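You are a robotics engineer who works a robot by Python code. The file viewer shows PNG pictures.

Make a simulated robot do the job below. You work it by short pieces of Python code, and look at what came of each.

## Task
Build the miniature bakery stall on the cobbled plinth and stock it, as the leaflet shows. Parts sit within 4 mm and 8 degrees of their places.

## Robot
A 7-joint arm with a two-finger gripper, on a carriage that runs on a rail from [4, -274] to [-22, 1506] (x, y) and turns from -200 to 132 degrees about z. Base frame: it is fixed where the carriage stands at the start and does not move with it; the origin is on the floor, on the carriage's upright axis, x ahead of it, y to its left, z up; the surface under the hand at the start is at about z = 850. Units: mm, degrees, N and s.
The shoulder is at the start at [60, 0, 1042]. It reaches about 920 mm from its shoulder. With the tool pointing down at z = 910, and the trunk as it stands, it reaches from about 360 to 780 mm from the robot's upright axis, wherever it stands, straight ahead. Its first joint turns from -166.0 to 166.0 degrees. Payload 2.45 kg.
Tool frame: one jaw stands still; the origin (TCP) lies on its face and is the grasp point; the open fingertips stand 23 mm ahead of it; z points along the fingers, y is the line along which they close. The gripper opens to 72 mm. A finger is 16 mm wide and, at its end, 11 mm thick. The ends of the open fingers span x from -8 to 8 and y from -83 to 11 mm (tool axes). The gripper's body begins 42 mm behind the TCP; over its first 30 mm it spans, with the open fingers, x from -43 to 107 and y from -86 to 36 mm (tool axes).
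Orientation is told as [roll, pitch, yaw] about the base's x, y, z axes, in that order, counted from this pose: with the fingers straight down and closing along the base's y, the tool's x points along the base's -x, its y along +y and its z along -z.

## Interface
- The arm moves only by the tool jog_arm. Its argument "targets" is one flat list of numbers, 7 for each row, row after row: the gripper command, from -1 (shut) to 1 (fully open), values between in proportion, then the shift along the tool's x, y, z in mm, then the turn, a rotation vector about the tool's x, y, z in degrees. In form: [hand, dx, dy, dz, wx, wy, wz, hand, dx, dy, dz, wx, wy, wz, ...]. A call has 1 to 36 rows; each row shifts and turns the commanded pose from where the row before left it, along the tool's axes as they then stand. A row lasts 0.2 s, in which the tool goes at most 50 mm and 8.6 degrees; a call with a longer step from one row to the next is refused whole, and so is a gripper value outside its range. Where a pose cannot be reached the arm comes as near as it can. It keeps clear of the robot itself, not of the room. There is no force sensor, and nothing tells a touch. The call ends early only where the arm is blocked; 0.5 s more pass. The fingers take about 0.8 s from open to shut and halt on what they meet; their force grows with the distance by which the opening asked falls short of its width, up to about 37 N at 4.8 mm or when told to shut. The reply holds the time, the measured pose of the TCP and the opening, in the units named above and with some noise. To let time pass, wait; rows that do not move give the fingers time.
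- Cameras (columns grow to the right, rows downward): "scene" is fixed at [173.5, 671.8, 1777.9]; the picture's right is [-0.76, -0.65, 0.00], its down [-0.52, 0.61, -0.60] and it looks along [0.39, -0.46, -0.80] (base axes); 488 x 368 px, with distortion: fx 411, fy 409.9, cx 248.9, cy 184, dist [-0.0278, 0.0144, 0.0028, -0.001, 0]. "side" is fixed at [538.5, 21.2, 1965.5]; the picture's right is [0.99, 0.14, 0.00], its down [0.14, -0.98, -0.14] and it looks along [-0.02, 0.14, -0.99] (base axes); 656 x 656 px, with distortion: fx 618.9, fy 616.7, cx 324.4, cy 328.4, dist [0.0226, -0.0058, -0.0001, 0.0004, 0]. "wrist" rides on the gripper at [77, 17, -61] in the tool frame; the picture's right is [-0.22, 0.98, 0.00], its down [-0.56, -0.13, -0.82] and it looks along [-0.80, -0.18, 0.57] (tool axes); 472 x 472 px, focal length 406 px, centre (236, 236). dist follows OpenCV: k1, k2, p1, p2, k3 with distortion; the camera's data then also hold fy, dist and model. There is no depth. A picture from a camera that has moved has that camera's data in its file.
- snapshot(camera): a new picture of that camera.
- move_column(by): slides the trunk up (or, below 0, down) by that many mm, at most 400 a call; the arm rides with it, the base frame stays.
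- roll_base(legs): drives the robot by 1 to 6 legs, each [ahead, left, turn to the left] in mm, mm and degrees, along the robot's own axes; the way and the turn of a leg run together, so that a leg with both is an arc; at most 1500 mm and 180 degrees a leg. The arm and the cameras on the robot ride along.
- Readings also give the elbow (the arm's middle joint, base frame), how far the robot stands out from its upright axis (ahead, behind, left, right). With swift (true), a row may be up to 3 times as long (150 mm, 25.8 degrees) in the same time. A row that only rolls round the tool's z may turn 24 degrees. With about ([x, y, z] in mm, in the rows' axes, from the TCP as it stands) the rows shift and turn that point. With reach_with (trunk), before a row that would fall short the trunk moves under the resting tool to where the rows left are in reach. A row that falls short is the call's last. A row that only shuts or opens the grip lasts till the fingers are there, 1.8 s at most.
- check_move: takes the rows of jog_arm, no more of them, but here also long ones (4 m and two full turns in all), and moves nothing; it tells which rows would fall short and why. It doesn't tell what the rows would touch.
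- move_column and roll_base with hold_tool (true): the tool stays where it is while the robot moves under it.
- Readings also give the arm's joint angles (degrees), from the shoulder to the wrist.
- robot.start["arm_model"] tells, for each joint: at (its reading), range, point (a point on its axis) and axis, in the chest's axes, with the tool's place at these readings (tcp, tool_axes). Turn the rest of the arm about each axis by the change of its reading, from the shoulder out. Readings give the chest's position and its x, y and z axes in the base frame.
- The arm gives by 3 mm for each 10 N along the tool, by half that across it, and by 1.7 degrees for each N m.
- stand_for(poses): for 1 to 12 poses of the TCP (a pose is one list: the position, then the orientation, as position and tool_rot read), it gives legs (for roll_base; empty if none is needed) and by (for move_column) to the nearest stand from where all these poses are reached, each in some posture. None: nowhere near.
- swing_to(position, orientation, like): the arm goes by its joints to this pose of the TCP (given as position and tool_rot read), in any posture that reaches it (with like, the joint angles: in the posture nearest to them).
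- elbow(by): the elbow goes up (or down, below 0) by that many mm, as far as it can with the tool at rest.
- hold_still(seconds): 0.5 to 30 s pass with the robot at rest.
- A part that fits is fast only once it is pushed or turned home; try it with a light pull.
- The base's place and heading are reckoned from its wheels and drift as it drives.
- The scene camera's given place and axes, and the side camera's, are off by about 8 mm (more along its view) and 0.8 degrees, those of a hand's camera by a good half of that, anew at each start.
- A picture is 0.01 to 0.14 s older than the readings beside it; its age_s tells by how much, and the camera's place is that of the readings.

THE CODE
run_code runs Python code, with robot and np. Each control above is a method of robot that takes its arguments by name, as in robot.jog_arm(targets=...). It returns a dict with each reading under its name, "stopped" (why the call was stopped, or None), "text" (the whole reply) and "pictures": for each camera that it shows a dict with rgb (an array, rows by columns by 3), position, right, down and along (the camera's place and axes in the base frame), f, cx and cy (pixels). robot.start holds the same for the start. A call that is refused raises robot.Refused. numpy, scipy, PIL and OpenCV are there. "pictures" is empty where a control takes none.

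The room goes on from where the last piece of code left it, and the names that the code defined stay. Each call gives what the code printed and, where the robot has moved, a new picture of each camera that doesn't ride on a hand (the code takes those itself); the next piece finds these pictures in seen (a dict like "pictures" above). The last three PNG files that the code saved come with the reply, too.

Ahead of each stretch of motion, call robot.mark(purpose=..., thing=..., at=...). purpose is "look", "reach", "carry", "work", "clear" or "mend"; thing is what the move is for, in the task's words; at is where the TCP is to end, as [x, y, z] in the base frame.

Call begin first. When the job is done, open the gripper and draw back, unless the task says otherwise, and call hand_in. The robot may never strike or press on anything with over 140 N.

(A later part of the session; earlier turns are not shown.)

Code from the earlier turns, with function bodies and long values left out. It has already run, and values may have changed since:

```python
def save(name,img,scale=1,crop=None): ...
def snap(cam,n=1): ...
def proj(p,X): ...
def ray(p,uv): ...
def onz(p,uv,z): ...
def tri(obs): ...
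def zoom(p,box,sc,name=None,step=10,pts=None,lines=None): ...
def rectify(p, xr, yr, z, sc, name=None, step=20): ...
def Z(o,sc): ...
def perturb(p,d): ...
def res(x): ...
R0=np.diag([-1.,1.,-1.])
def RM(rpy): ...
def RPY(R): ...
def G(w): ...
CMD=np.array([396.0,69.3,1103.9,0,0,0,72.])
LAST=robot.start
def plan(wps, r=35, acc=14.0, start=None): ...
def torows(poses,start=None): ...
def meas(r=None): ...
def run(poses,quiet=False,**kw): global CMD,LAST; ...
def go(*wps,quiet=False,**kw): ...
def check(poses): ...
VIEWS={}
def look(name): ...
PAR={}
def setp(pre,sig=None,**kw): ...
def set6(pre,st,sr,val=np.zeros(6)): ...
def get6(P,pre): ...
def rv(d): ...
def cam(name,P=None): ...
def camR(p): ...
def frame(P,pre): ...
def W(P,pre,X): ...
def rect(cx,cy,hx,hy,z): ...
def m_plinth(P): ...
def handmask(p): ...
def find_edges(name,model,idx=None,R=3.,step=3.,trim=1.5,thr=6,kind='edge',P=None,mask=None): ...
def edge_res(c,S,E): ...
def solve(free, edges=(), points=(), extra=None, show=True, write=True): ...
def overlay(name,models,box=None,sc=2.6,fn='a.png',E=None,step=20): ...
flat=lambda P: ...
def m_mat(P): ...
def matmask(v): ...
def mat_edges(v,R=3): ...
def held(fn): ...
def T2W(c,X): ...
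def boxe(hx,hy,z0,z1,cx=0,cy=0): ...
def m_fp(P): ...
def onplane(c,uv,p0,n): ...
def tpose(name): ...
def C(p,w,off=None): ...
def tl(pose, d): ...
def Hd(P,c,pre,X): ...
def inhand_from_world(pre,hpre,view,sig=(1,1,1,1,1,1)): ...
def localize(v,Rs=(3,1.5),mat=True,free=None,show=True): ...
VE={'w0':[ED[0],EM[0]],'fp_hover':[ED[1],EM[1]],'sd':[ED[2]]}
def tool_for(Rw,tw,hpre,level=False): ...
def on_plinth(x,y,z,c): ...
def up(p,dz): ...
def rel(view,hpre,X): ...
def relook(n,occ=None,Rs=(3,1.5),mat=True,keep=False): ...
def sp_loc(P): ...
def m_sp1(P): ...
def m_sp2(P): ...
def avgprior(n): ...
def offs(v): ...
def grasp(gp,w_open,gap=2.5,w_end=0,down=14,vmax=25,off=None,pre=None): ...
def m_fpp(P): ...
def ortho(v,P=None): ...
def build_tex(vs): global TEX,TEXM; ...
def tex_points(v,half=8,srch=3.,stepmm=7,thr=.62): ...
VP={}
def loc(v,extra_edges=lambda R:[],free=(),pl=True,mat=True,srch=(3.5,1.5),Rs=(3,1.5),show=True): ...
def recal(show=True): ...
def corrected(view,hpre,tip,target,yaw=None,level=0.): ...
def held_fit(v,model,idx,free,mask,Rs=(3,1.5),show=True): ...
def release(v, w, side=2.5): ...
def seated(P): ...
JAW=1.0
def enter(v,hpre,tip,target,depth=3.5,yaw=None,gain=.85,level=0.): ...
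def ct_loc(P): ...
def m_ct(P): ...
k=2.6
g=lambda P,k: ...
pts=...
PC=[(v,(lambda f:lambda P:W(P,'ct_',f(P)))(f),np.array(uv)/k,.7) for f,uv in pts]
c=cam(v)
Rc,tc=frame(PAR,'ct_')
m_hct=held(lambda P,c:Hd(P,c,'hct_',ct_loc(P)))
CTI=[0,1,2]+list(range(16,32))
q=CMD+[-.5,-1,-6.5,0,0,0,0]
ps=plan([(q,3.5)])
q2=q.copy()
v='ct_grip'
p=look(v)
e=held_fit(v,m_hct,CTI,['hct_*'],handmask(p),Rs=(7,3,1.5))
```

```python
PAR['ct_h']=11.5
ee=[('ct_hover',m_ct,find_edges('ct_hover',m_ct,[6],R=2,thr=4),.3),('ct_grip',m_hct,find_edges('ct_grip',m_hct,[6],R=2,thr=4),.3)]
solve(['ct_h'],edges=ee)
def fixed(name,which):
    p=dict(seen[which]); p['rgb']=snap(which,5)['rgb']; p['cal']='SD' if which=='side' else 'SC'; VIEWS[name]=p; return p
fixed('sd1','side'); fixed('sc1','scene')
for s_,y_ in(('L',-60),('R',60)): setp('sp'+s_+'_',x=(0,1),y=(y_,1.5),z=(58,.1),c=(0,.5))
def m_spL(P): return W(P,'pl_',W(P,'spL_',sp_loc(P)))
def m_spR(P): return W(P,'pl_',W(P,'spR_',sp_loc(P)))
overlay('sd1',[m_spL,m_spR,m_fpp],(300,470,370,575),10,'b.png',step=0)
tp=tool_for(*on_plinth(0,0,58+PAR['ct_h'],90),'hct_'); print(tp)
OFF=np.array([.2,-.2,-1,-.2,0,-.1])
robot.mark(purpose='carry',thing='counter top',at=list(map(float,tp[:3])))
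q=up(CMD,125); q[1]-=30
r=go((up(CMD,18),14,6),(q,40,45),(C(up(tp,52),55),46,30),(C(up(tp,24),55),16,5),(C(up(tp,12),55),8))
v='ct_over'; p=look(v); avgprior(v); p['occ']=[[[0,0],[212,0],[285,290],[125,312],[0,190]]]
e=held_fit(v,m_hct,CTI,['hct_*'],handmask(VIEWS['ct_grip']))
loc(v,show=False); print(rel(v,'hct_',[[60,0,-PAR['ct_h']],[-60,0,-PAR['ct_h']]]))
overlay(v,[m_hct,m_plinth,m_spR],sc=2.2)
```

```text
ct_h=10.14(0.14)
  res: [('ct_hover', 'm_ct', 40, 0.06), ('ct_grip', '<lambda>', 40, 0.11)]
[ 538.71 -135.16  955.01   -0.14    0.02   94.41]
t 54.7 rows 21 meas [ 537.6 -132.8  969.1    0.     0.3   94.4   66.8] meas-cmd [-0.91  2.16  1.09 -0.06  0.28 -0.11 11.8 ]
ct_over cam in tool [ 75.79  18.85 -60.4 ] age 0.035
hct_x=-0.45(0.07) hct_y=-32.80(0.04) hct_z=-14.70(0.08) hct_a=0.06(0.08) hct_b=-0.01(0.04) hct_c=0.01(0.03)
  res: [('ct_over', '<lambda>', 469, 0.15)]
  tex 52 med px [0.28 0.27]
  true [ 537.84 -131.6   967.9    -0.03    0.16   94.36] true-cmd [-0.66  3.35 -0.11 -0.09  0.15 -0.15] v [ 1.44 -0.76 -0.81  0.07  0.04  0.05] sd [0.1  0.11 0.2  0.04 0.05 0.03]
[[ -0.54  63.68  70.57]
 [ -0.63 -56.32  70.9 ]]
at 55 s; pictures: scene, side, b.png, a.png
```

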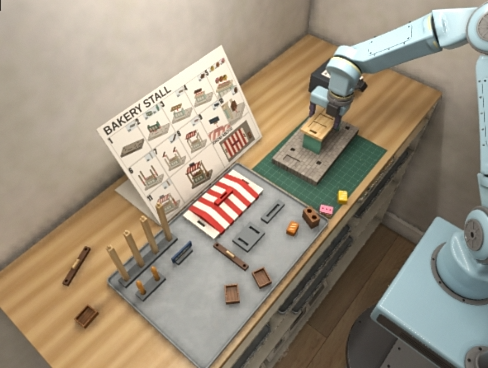

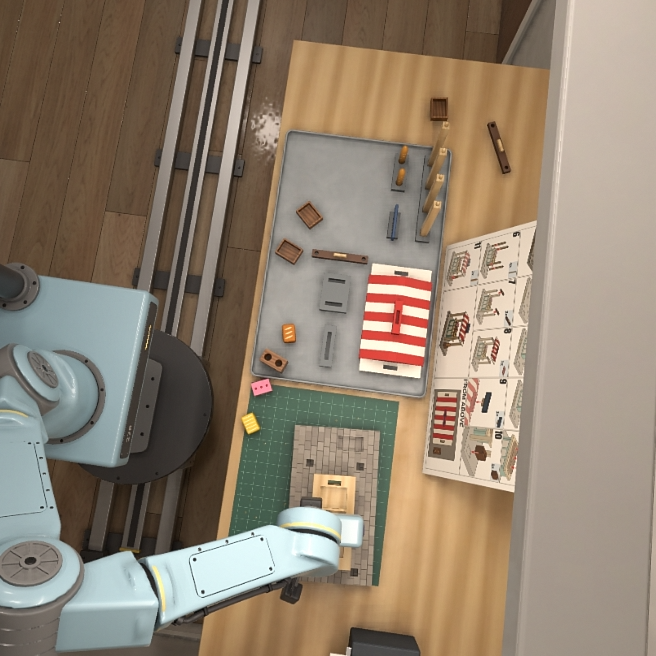

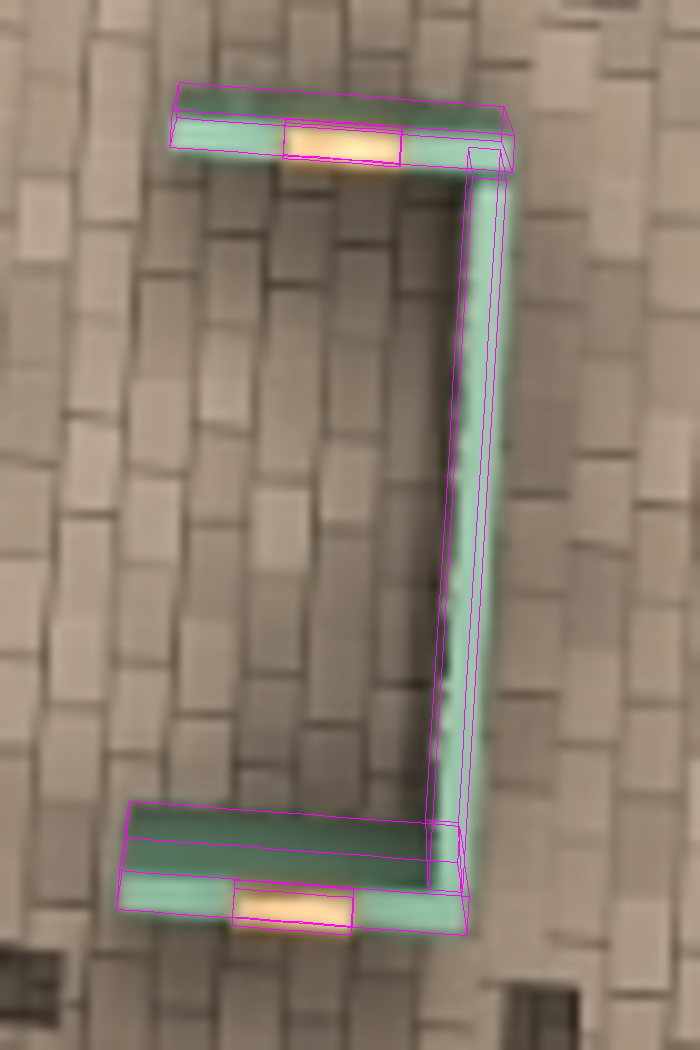

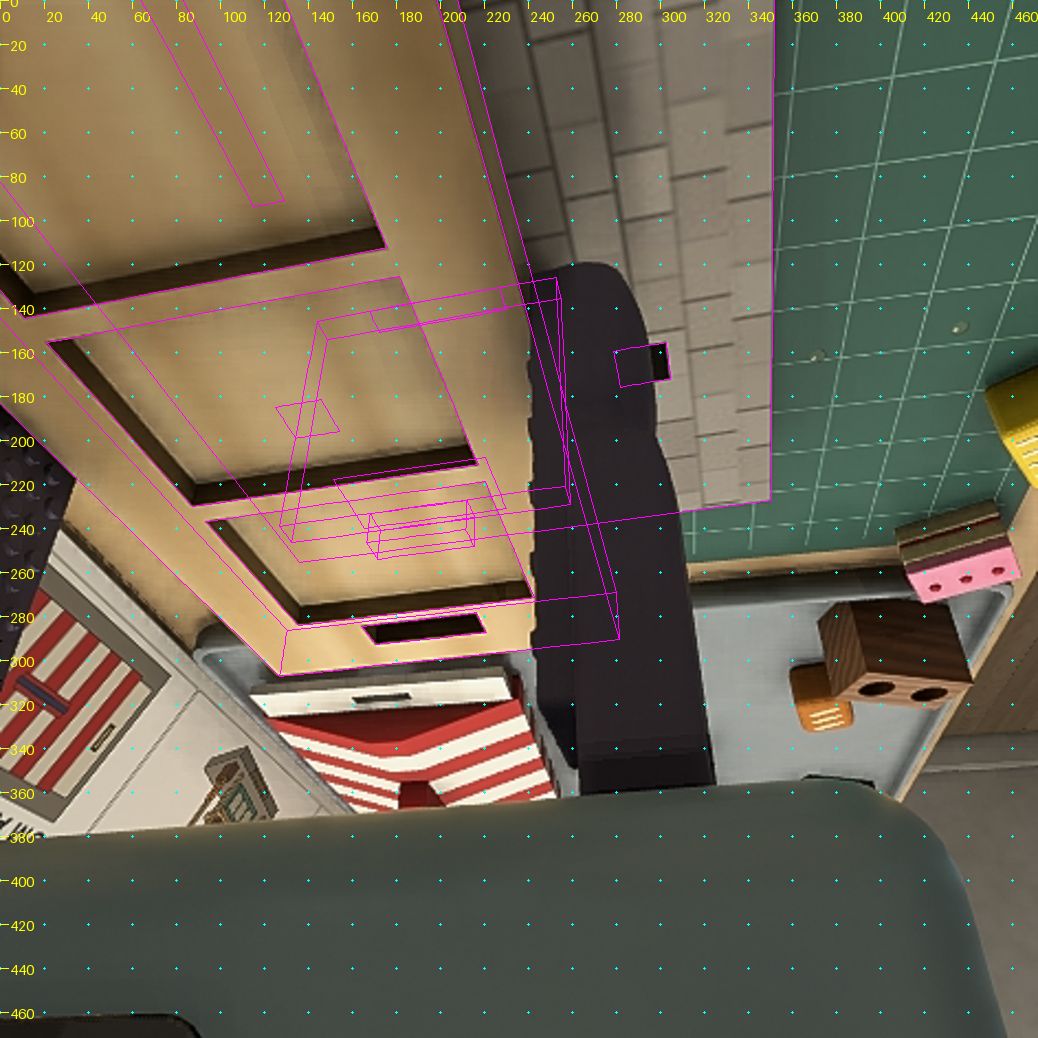

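```python
ed,tp_=loc(v,show=False); VE[v]=ed; VP[v]=tp_
ed,tp_=loc('sp2_over',show=False); VE['sp2_over']=ed; VP['sp2_over']=tp_
recal()
e=held_fit(v,m_hct,CTI,['hct_*'],handmask(VIEWS['ct_grip']))
print(rel(v,'hct_',[[60,0,-PAR['ct_h']],[-60,0,-PAR['ct_h']]]))
q=corrected(v,'hct_',[0,0,-PAR['ct_h']],W(PAR,'pl_',[0,0,67.5]),yaw=PAR['pl_c']+90)
q[:2]=CMD[:2]+(q[:2]-CMD[:2])*.75
r=go((q,3))
occ=VIEWS[v]['occ']; v='ct_over2'; p=look(v); avgprior(v); p['occ']=occ
loc(v,show=False); print(rel(v,'hct_',[[60,0,-PAR['ct_h']],[-60,0,-PAR['ct_h']]]))
```

```text
tex 52 med px [0.28 0.27]
  true [ 537.84 -131.6   967.9    -0.03    0.17   94.36] true-cmd [-0.67  3.35 -0.11 -0.09  0.15 -0.15] v [ 1.43 -0.76 -0.8   0.07  0.04  0.05] sd [0.1  0.11 0.2  0.04 0.05 0.03]
  tex 74 med px [0.45 0.14]
  true [566.35 -70.76 939.62   0.23   0.28   4.67] true-cmd [-0.24 -0.12 -0.74  0.11 -0.13 -0.03] v [0.26 0.74 0.44 0.01 0.03 0.  ] sd [0.09 0.1  0.1  0.06 0.06 0.04]
E [-2.05 -2.96 -1.15 -0.31  0.25  0.19] pl [571.26, -133.19, 872.41, 4.41] mat [484.22, 38.44, 850.65, 0.77] fg [1.05, 7.61, 23.05]
  w0 v [ 0.8  -1.1  -0.03  0.03 -0.05 -0.01] true-cmd [-0.    0.1   0.07  0.03 -0.05 -0.01] true-read [-0.    0.1   0.07  0.03 -0.05 -0.01]
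  fp_hover v [ 0.1  -0.46  0.83  0.06  0.05  0.03] true-cmd [-0.7  -0.29 -0.2  -0.27  0.06 -0.21] true-read [-0.2  -0.69  1.1  -0.07 -0.14 -0.01]
  fp_grip v [ 0.01  0.58 -0.04  0.01 -0.07  0.04] true-cmd [-1.01 -1.46  0.05 -0.27  0.14 -0.17] true-read [-0.11 -0.65 -0.51 -0.03  0.09 -0.04]
  fp_over v [ 0.36  0.11 -0.31 -0.02 -0.02  0.02] true-cmd [ 0.3   0.23 -2.63 -0.05  0.33 -0.32] true-read [-0.01 -0.37 -0.    0.    0.03  0.01]
  fp_in v [-0.51 -0.34 -0.64  0.01  0.02  0.01] true-cmd [ 0.04 -0.48  2.26  0.3   0.36 -0.23] true-read [-0.55 -0.09  0.07 -0.03 -0.01 -0.05]
  sp1_over v [-1.28  1.18  0.48  0.1  -0.01 -0.01] true-cmd [ 1.21  0.95 -1.23 -0.15 -0.1  -0.11] true-read [ 0.26  0.03  0.08 -0.07  0.12 -0.07]
  ct_over v [ 1.13 -0.87 -0.54  0.03 -0.    0.07] true-cmd [-0.98  3.24  0.15 -0.14  0.19 -0.13] true-read [-0.07  1.08 -0.94 -0.08 -0.09 -0.02]
  sp2_over v [ 0.02  0.81  0.49  0.02  0.03 -0.  ] true-cmd [-0.48 -0.06 -0.69  0.12 -0.13 -0.04] true-read [ 0.51 -0.29  0.18  0.04 -0.01 -0.04]
hct_x=-0.26(0.07) hct_y=-32.91(0.04) hct_z=-14.92(0.08) hct_a=0.06(0.08) hct_b=-0.01(0.04) hct_c=0.00(0.03)
  res: [('ct_over', '<lambda>', 469, 0.15)]
[[ -0.56  63.7   70.53]
 [ -0.61 -56.3   70.94]]
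  shift [ 0.87 -3.66 -3.23 -0.    0.    0.03  0.  ]
t 55.3 rows 2 meas [ 538.9 -136.3  964.1    0.     0.3   94.4   66.8] meas-cmd [-0.26  1.4  -0.68 -0.06  0.28 -0.14 11.8 ]
ct_over2 cam in tool [ 77.51  17.37 -59.99] age 0.019
  tex 54 med px [0.19 0.04]
  true [ 539.05 -135.62  964.12   -0.1     0.18   94.37] true-cmd [-0.11  2.08 -0.66 -0.16  0.17 -0.17] v [-0.22  0.34  0.85  0.09  0.03 -0.01] sd [0.1  0.09 0.17 0.04 0.05 0.03]
[[  0.68  59.69  66.52]
 [  0.6  -60.31  66.89]]
at 55 s; pictures: scene, side
```

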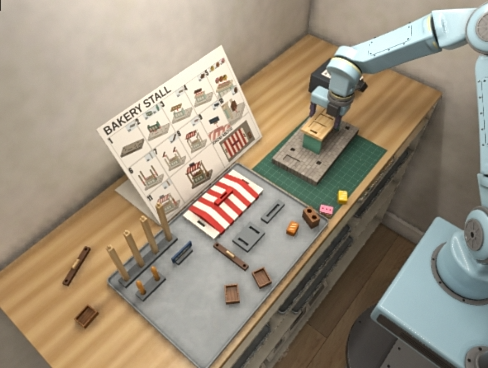

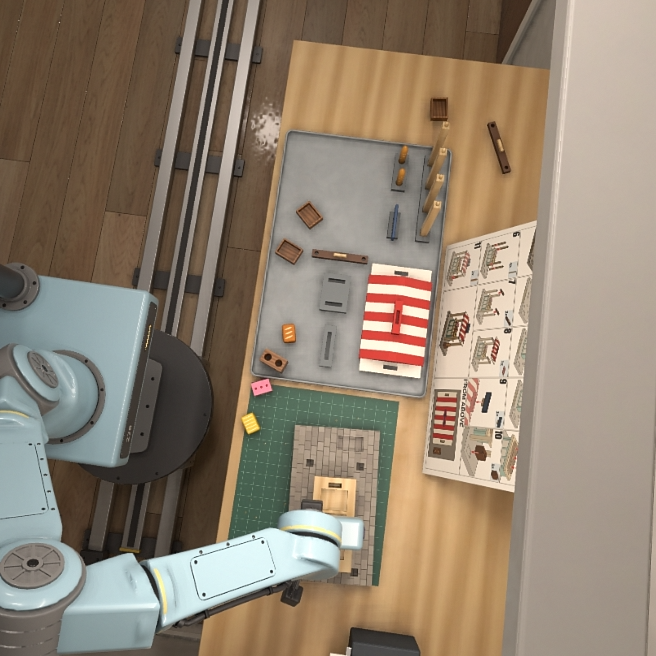

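```python
robot.mark(purpose='work',thing='counter top',at=list(map(float,tp[:3])))
q=CMD+[-.5,.7,-4.5,0,0,0,0]
r=go((q,3))
v='ct_in'; p=look(v); avgprior(v); p['occ']=occ
e=held_fit(v,m_hct,CTI,['hct_*'],handmask(VIEWS['ct_grip']))
loc(v,show=False); X=rel(v,'hct_',[[60,0,-PAR['ct_h']],[-60,0,-PAR['ct_h']]]); print(X)
if X[:,2].max()<64.3:
    r=go((up(CMD,58-X[:,2].mean()-3),4))
    v='ct_seat'; p=look(v); avgprior(v); p['occ']=occ
    e=held_fit(v,m_hct,CTI,['hct_*'],handmask(VIEWS['ct_grip']))
    loc(v,show=False); X=rel(v,'hct_',[[60,0,-PAR['ct_h']],[-60,0,-PAR['ct_h']]]); print(X)
overlay(v,[],sc=2)
```

```text
t 56.0 rows 2 meas [ 539.5 -135.6  959.4    0.     0.3   94.4   66.8] meas-cmd [ 0.84  1.4  -0.88 -0.06  0.28 -0.14 11.8 ]
ct_in cam in tool [ 76.61  17.5  -62.3 ] age 0.019
hct_x=-0.26(0.07) hct_y=-32.91(0.04) hct_z=-14.92(0.07) hct_a=0.07(0.08) hct_b=-0.00(0.04) hct_c=-0.00(0.03)
  res: [('ct_in', '<lambda>', 468, 0.15)]
  tex 55 med px [0.25 0.04]
  true [ 539.5  -135.06  960.02   -0.08    0.19   94.37] true-cmd [ 0.84  1.94 -0.26 -0.14  0.18 -0.17] v [-0.28 -0.74 -0.93  0.01 -0.02  0.13] sd [0.09 0.09 0.17 0.04 0.04 0.03]
[[  1.17  60.21  62.39]
 [  1.08 -59.79  62.79]]
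t 56.9 rows 2 meas [ 539.2 -135.8  955.2   -0.3    0.2   94.3   66.8] meas-cmd [ 0.54  1.2   2.51 -0.36  0.18 -0.24 11.8 ]
ct_seat cam in tool [ 76.21  17.23 -60.73] age 0.037
hct_x=-0.27(0.07) hct_y=-32.90(0.04) hct_z=-14.91(0.08) hct_a=0.04(0.08) hct_b=-0.15(0.04) hct_c=0.01(0.03)
  res: [('ct_seat', '<lambda>', 457, 0.17)]
  tex 54 med px [0.28 0.04]
  true [ 538.98 -135.02  955.09   -0.36    0.16   94.4 ] true-cmd [ 0.32  1.98  2.41 -0.41  0.15 -0.14] v [-0.36 -0.87  0.04  0.03  0.   -0.02] sd [0.09 0.09 0.17 0.04 0.04 0.03]
[[  0.73  60.33  57.83]
 [  0.72 -59.67  57.84]]
at 57 s; pictures: scene, side, a.png
```

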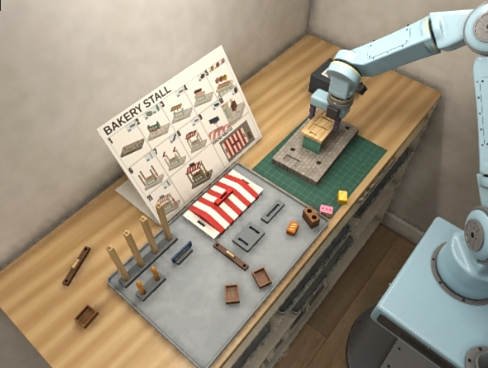

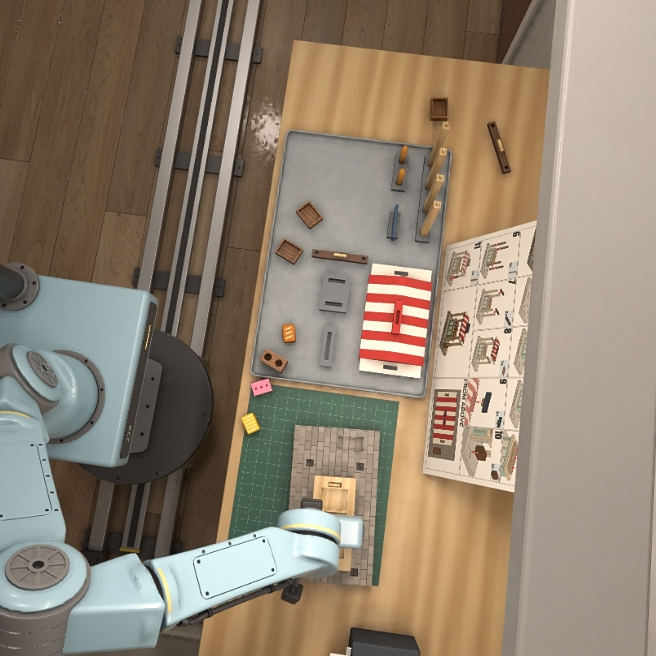

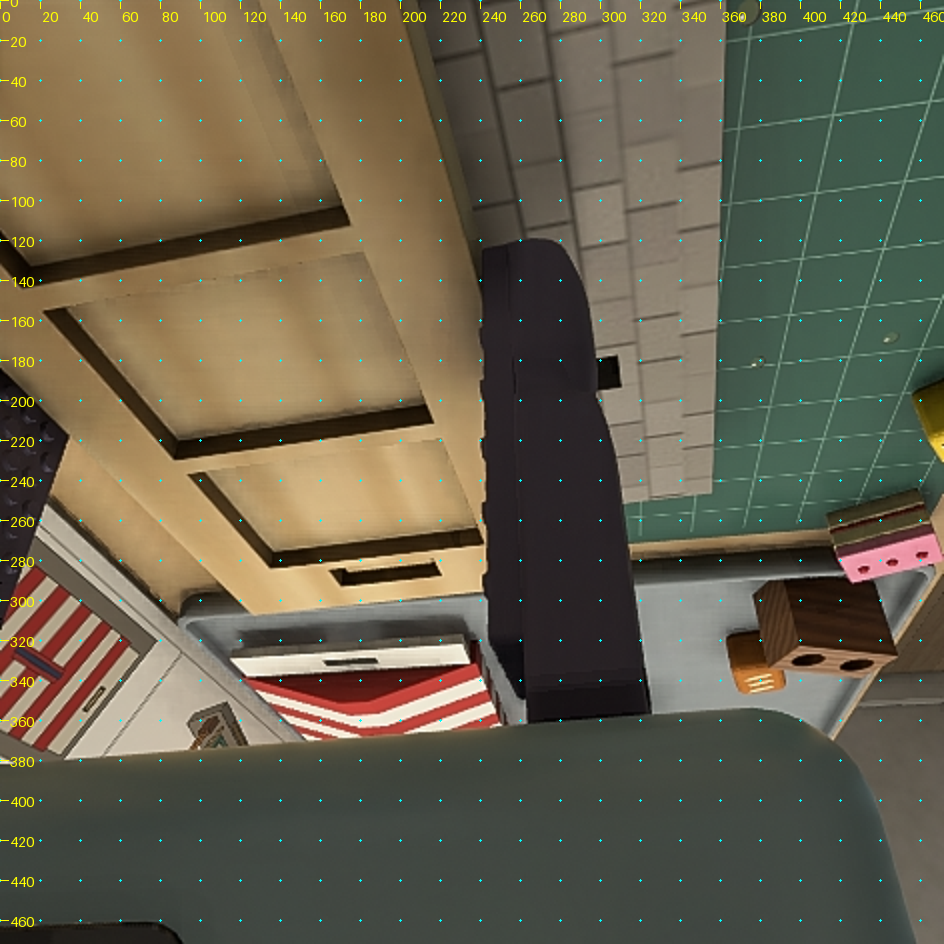

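```python
Rp,tp0=frame(PAR,'pl_'); Xc=rel('ct_seat','hct_',[[0,0,0],[1,0,0]]); print(Xc)
setp('ctp_',x=(Xc[0,0],.5),y=(Xc[0,1],.5),z=(68,.2),c=(90,.4))
def m_ctp(P): return W(P,'pl_',W(P,'ctp_',ct_loc(P)))
setp('cr_',l=(20.5,1),w=(15.5,1),h=(12,3),t=(2.5,1))
def cr_loc(P):
    l,w,h,t=[P['cr_'+k] for k in 'lwht']; return boxe(l,w,-h,0)+rect(0,0,l-t,w-t,0)
cs=cam('sd')
c2c=onz(cs,[(307.8,215.2)],866)
setp('cr1_',x=424.2,y=328.5,z=(866,2),c=(-25,10)); setp('cr2_',x=c2c[0],y=c2c[1],z=(866,2),c=(-47,10)); setp('cr3_',x=667.5,y=653.6,z=(862,2),c=(98,10))
def mk_model(pre,locf,name):
    f=lambda P:W(P,pre,locf(P)); f.__name__=name; return f
m_cr={i:mk_model('cr%d_'%i,cr_loc,'cr%d'%i) for i in(1,2,3)}
def sil(v,model,nb=12):
    """indices of box edges (first 12 segments) on the outline or between two visible faces"""
    c=cam(v); S=model(PAR,c) if getattr(model,'held',0) else model(PAR); ctr=S[:8].reshape(-1,3).mean(0)
    F={'top':[0,1,2,3],'bot':[4,5,6,7],'-y':[0,4,8,9],'+x':[1,5,9,10],'+y':[2,6,10,11],'-x':[3,7,11,8]}; vis={}
    for k,e in F.items():
        m=S[e].reshape(-1,3).mean(0); vis[k]=(m-ctr)@(c['position']-m)>0
    allv=[i for i in range(12) if any(vis[k] and i in F[k] for k in F)]
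    return allv,[i for i in range(12) if sum(vis[k] and i in F[k] for k in F)==1]
for R_ in(2,1.5,1):
    EC=[(n,m_cr[i],find_edges(n,m_cr[i],sil(n,m_cr[i])[1],R=R_,step=2,trim=1),.3) for n in('sd','sc') for i in(1,2,3)]
    solve(['cr_l','cr_w','cr_h','cr1_*','cr2_*','cr3_*'],edges=EC,show=R_==1)
overlay('sd',list(m_cr.values()),(265,195,330,275),12,'a.png',step=0)
```

```text
[[ 0.67  0.33 67.98]
 [ 0.67  1.33 67.98]]
cr_l=20.29(0.15) cr_w=15.62(0.13) cr_h=11.27(0.78) cr1_x=424.45(0.14) cr1_y=327.49(0.14) cr1_z=863.00(0.52) cr1_c=-23.91(0.62) cr2_x=450.86(0.16) cr2_y=402.91(0.17) cr2_z=864.08(0.53) cr2_c=-43.76(0.70) cr3_x=667.35(0.20) cr3_y=653.97(0.23) cr3_z=859.49(0.59) cr3_c=96.62(0.68)
  res: [('sd', 'cr1', 32, 0.07), ('sd', 'cr2', 32, 0.09), ('sd', 'cr3', 32, 0.23), ('sc', 'cr1', 24, 0.12), ('sc', 'cr2', 19, 0.17), ('sc', 'cr3', 24, 0.08)]
at 57 s; pictures: a.png
```

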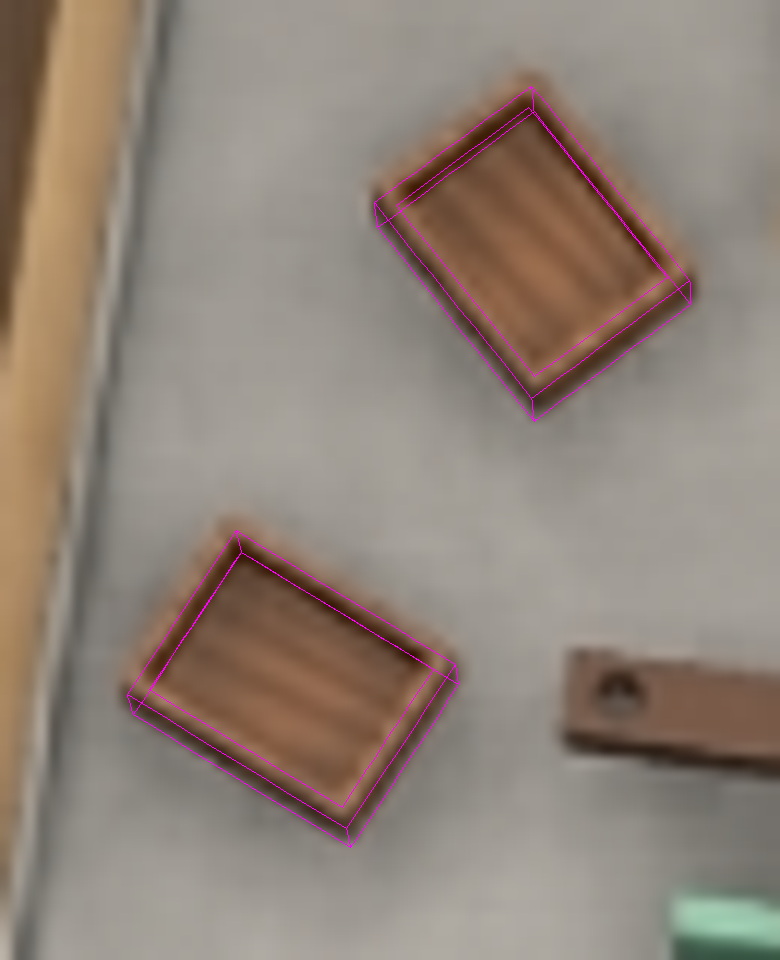

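```python
rectify(cam('sd'),(370,520),(270,440),860,6,'a.png',step=10)
rectify(cam('sc'),(370,520),(270,440),860,6,'b.png',step=10)
rectify(cam('ct_seat'),(370,520),(0,200),860,5,'c.png',step=10)
```

```text
at 57 s; pictures: a.png, b.png, c.png
```

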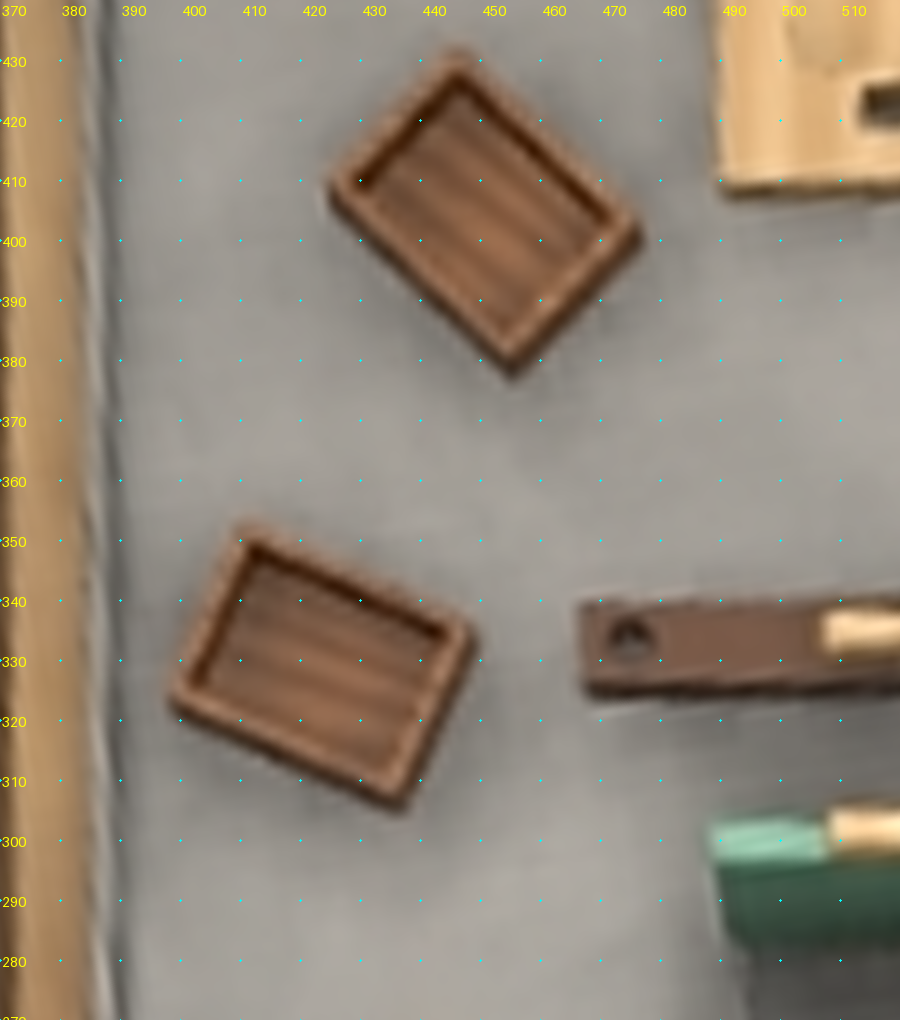

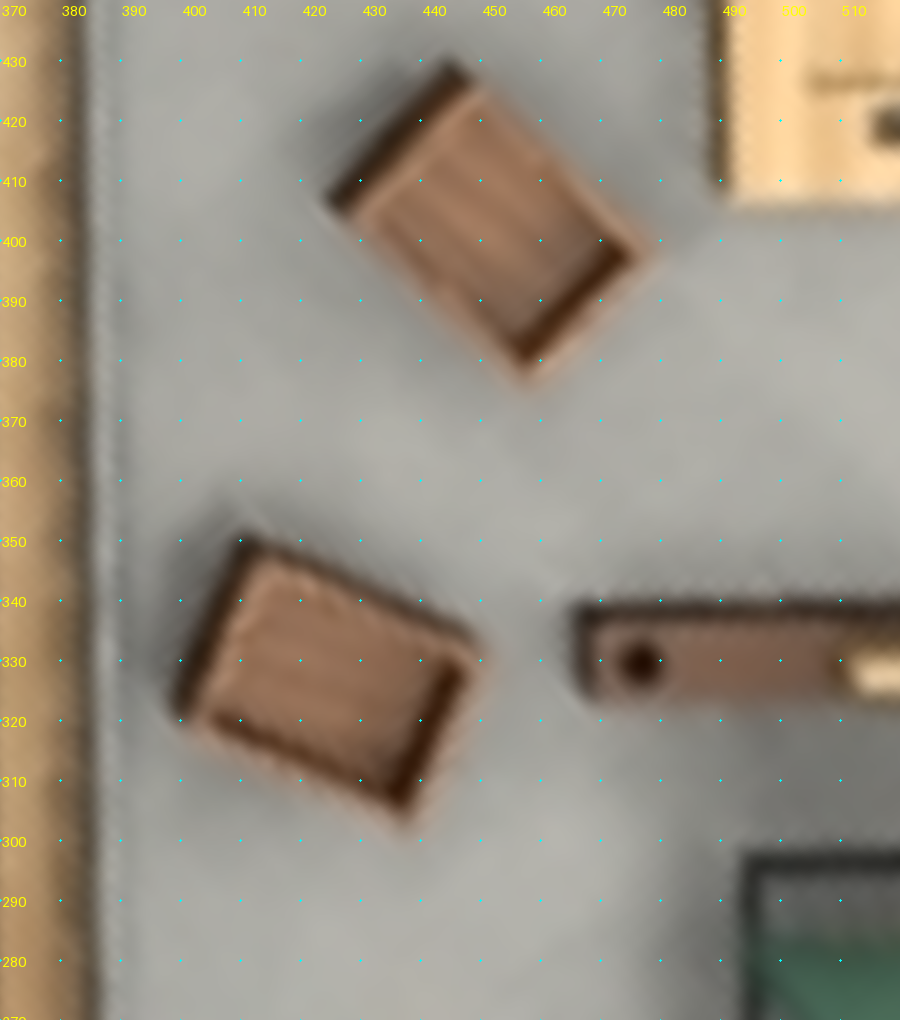

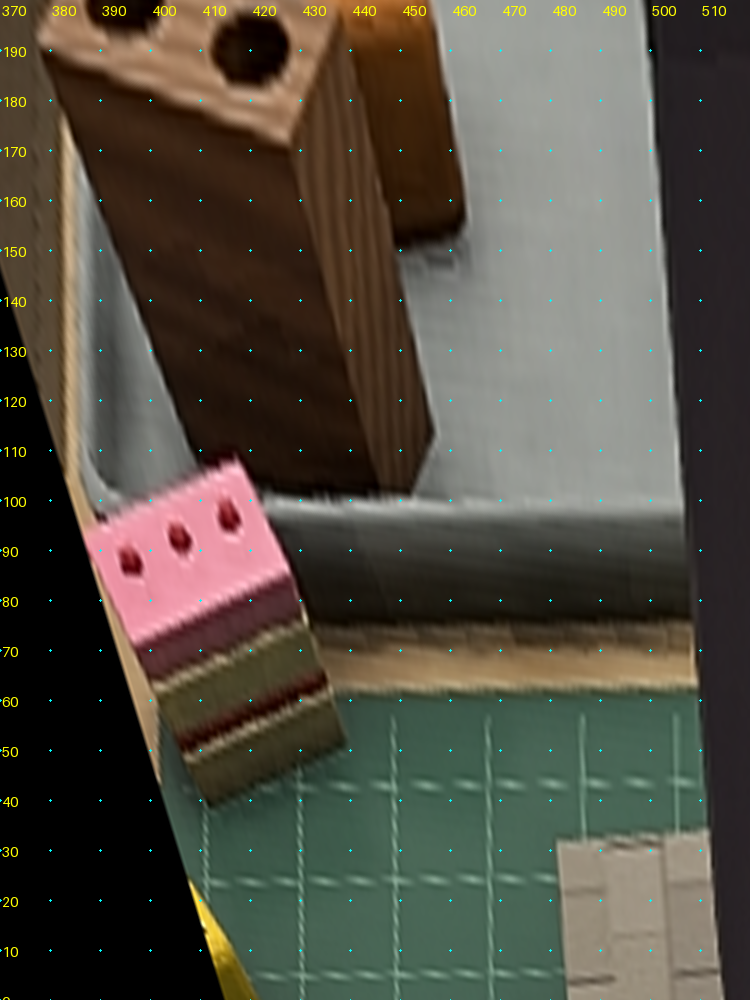

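```python
robot.mark(purpose='clear',thing='counter top',at=[537,-135,1000])
q=CMD.copy(); q[2]=954.5; q2=q.copy(); q2[6]=72; run([q,q2],quiet=False)
def cr_grip_pose(i,ztop,flip=0):
    yaw=PAR['cr%d_c'%i]+90+flip
    return tl([PAR['cr%d_x'%i],PAR['cr%d_y'%i],ztop+23-7,0,0,yaw],[0,PAR['cr_l']-JAW,0])
gp=cr_grip_pose(1,866); print(gp)
robot.mark(purpose='reach',thing='crate',at=list(map(float,gp[:3])))
OFF=np.array([0,0,0,0,0,0.])
a=tl(CMD,[0,1.7,-1]); b=up(a,38); h=tl(gp,[4,3,-21])
r=go((a,4,.5),(up(a,12),8,0),(b,25,20),(C(up(h,55)+[8,-30,0,0,0,2],51),46,40),(C(up(h,12),51),20,6),(C(h,51),10))
v='cr1_hover'; p=look(v); avgprior(v); print(offs(v)); PAR['cr1_z']=866; overlay(v,[m_cr[1],m_cr[2]])
```

```text
t 57.6 rows 2 meas [ 538.8 -137.5  952.1    0.1   -0.2   94.5   72.1] meas-cmd [ 0.14 -0.5  -2.4   0.04 -0.22 -0.04  0.1 ]
[406.82 335.3  882.     0.     0.    66.09]
t 61.6 rows 18 meas [401.4 333.8 902.4   0.3   0.1  66.2  50.3] meas-cmd [-1.05  0.94 -0.6   0.3   0.1   0.11 -0.7 ]
cr1_hover cam in tool [ 76.63  19.68 -59.26] age 0.024
[-1.39  1.89 -1.31  0.15  0.03 -0.03]
at 62 s; pictures: scene, side, a.png
```

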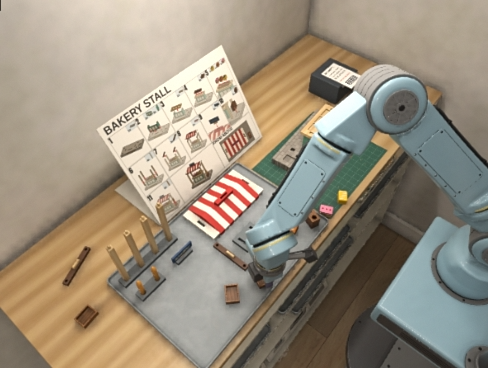

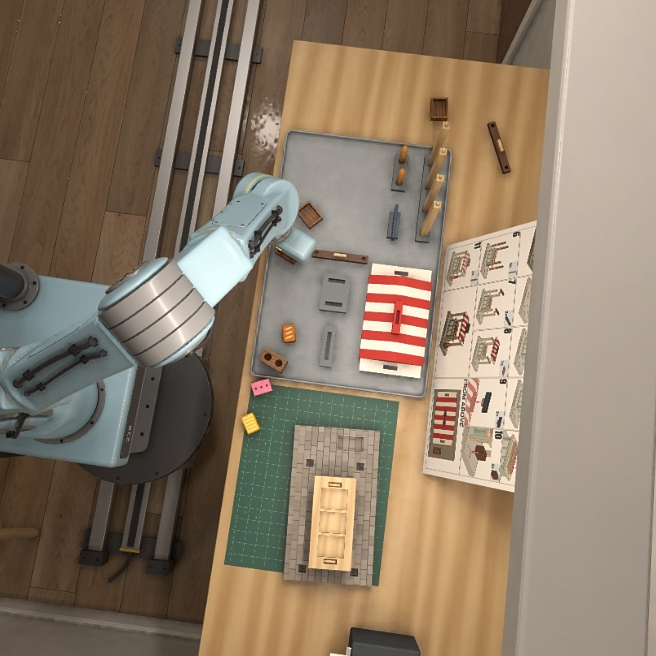

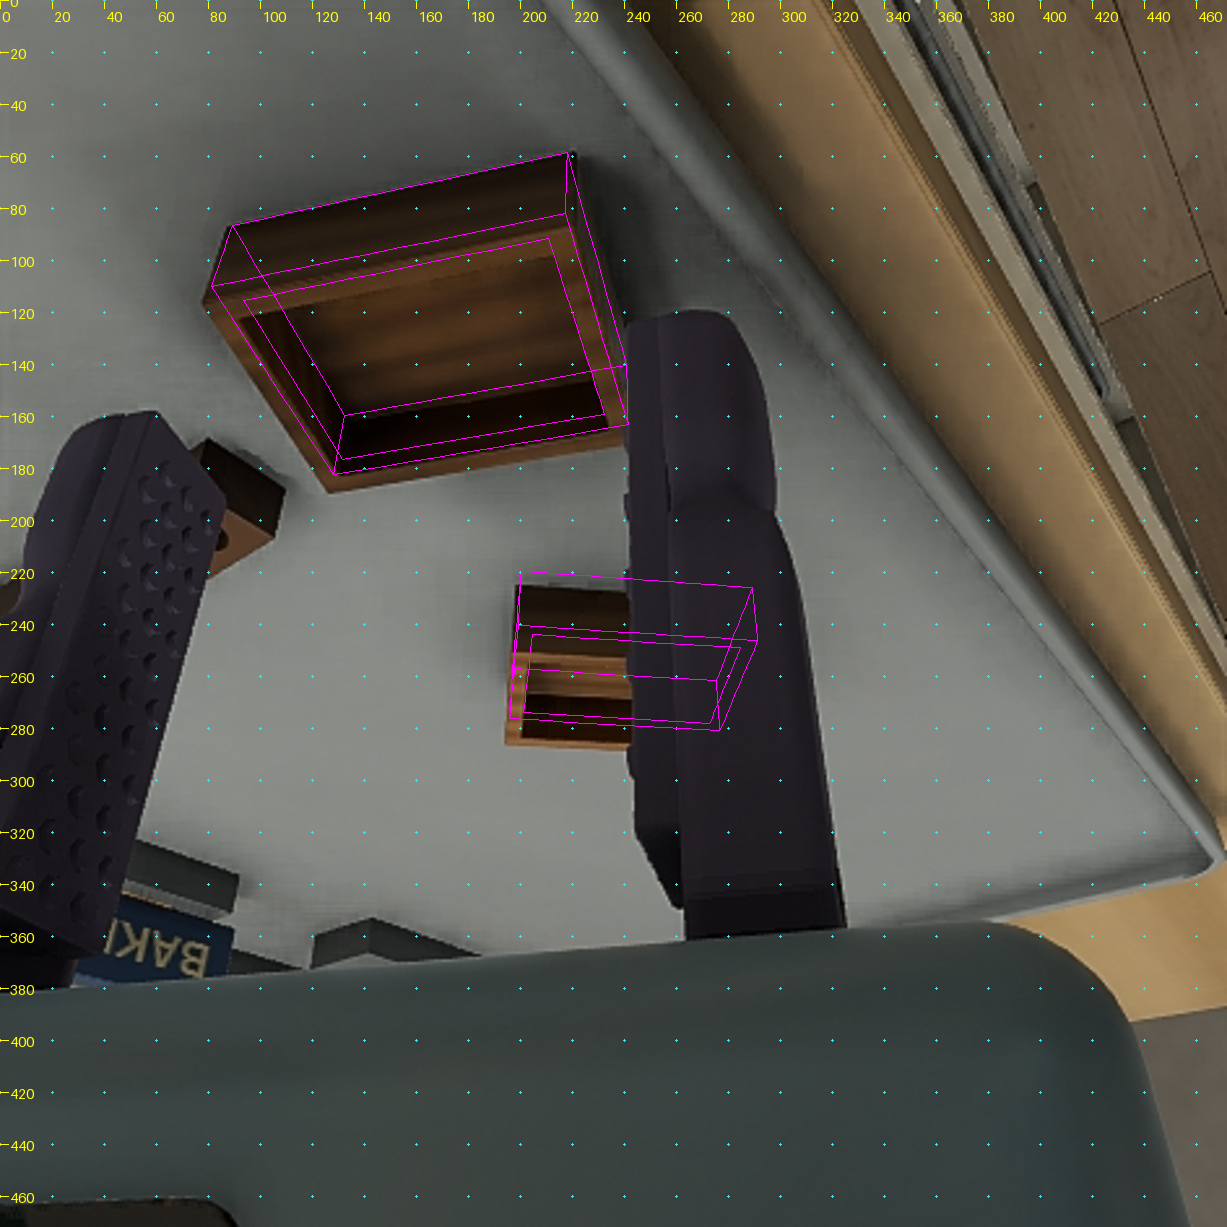

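```python
v='cr1_hover'; setp('cr_',h=(14,2)); setp('cr1_',z=(869,3)); setp('cr2_',z=(869,3),y=403.5); PAR['cr_l']=20.5
floor=lambda P:np.array([(P['cr1_z']-P['cr_h']-855.1)/.4,(P['cr2_z']-P['cr1_z'])/.1])
for R_ in(4,2.5,1.5):
    e=find_edges(v,m_cr[1],sil(v,m_cr[1])[0]+[12,13,14,15],R=R_,thr=4); e2=find_edges(v,m_cr[2],sil(v,m_cr[2])[0],R=R_,thr=4)
    solve(['cr_*','cr1_*','cr2_*'],edges=[(v,m_cr[1],e,.3),(v,m_cr[2],e2,.4)],extra=floor,show=R_<2)
overlay(v,[m_cr[1],m_cr[2]],(60,40,300,300),4,'b.png',E=np.vstack([e,e2]))
```

```text
cr_l=21.08(0.08) cr_w=16.05(0.07) cr_h=13.78(0.08) cr_t=2.86(0.03) cr1_x=424.31(0.25) cr1_y=327.81(0.21) cr1_z=868.85(0.35) cr1_c=-23.91(0.09) cr2_x=451.66(0.36) cr2_y=403.77(0.50) cr2_z=868.86(0.36) cr2_c=-43.59(0.18)
  res: [('cr1_hover', 'cr1', 324, 0.12), ('cr1_hover', 'cr2', 76, 0.16)]
at 62 s; pictures: b.png
```

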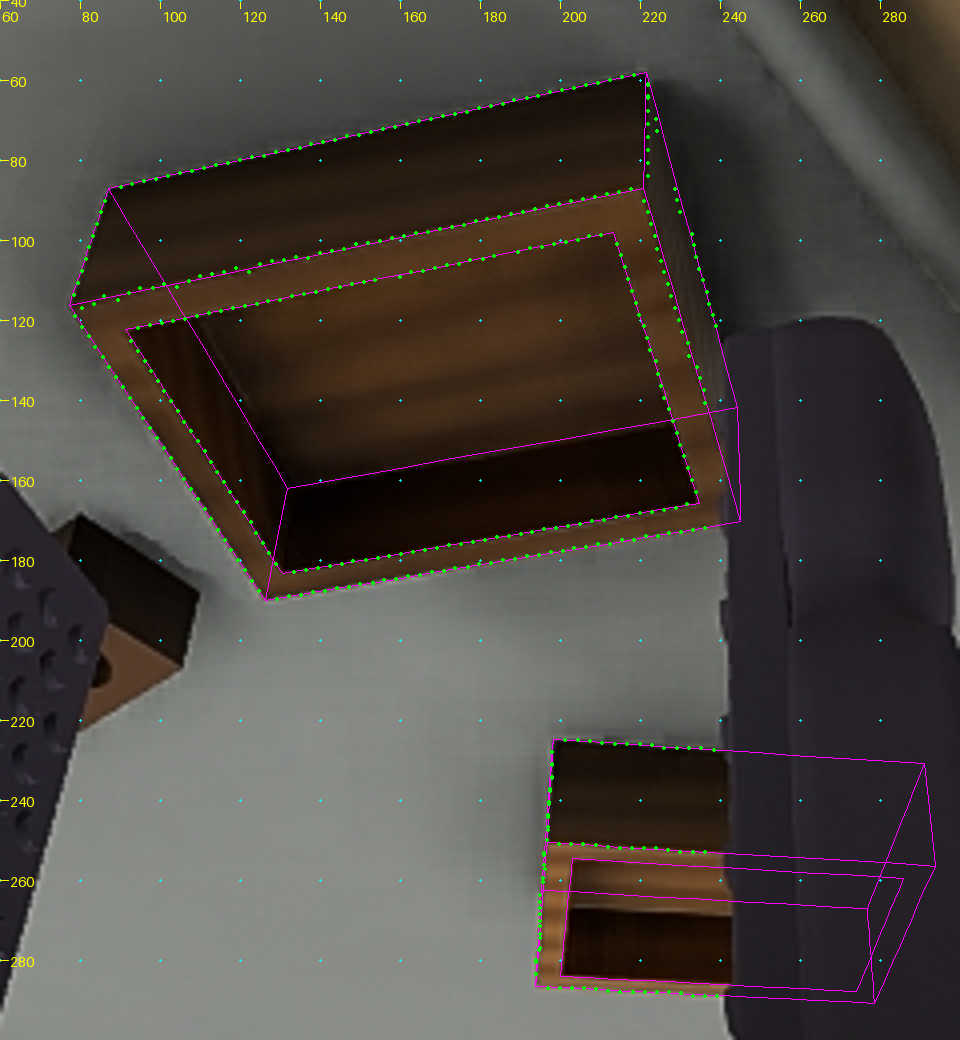

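```python
setp('cr_',l=(21,.05),w=(16,.05),h=(13.85,.1),t=(2.86,.05))
def cr_grip_pose(i,flip=0):
    yaw=PAR['cr%d_c'%i]+90+flip
    return tl([PAR['cr%d_x'%i],PAR['cr%d_y'%i],PAR['cr%d_z'%i]+23-8.5,0,0,yaw],[0,PAR['cr_l']-JAW,0])
def lowgrasp(v,gp,w_open,w_end,gap=2,k=.6):
    off=offs(v)*k
    ps=plan([(C(tl(gp,[0,gap,-11]),w_open,off),10,4),(C(tl(gp,[0,gap*.8,-2]),w_open,off),8,2),(C(tl(gp,[0,.3,0]),w_open,off),4)])
    return run(np.vstack([ps,C(tl(gp,[0,.3,0]),w_end,off)]))
gp=cr_grip_pose(1); robot.mark(purpose='reach',thing='crate',at=list(map(float,gp[:3])))
r=lowgrasp(v,gp,51,34)
m_hcr=held(lambda P,c:Hd(P,c,'hcr_',cr_loc(P)))
def cr_inhand(v,i):
    p=look(v); avgprior(v); print(offs(v))
    inhand_from_world('cr%d_'%i,'hcr_',v,sig=(2,2,2,.5,.5,1)); setp('hcr_',y=(-20,.4),c=(round(PAR['hcr_c']/90)*90,.5))
    e=held_fit(v,m_hcr,sil(v,m_hcr)[0]+[12,13,14,15],['hcr_*'],handmask(p),Rs=(7,3,1.5)); return e
e=cr_inhand('cr1_grip',1); overlay('cr1_grip',[m_hcr],(40,40,300,300),3.5,'b.png',E=e)
assert 40<LAST['width']<43
def on_counter(x,y,z,c):  # counter frame: x along its length
    Rp,t_=frame(PAR,'pl_'); Rc,tc=frame(PAR,'ctp_'); return Rp@Rc@rv([0,0,c]),W(PAR,'pl_',W(PAR,'ctp_',[x,y,z]))
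tp=tool_for(*on_counter(-37,0,11,PAR['hcr_c']//90*90 if False else round(PAR['hcr_c']/90)*90),'hcr_'); print(tp)
OFF=np.array([0,1.5,-.3,0,0,0])
robot.mark(purpose='carry',thing='crate',at=list(map(float,tp[:3])))
q=up(CMD,100); q[1]-=40; q[0]+=10; q[5]+=4
r=go((up(CMD,16),14,6),(q,40,45),(C(up(tp,45),34),46,26),(C(up(tp,18),34),14,5),(C(up(tp,7),34),7))
v='cr1_over'; p=look(v); avgprior(v); overlay(v,[m_hcr,m_ctp,m_plinth],sc=2.4)
```

```text
t 63.6 rows 4 meas [406.2 334.9 884.3  -0.2   0.3  66.1  40.6] meas-cmd [-0.38 -0.    0.16 -0.11  0.32 -0.01  6.6 ]
cr1_grip cam in tool [ 77.36  18.15 -60.86] age 0.025
[-0.25  0.35  0.23 -0.27  0.26 -0.04]
hcr_ [  0.55 -19.35 -15.64   0.24   0.36 -89.98]
hcr_x=-0.54(0.07) hcr_y=-20.21(0.04) hcr_z=-14.72(0.08) hcr_a=0.37(0.11) hcr_b=0.59(0.13) hcr_c=-90.14(0.11)
  res: [('cr1_grip', '<lambda>', 265, 0.19)]
[ 554.4  -170.68  965.92   -0.59    0.37   94.54]
t 67.6 rows 18 meas [ 555.6 -172.5  971.6   -0.8    0.6   94.7   40.6] meas-cmd [ 1.2  -0.32 -1.62 -0.21  0.23  0.16  6.6 ]
cr1_over cam in tool [ 76.12  17.28 -62.05] age 0.028
at 68 s; pictures: scene, side, b.png, a.png
```

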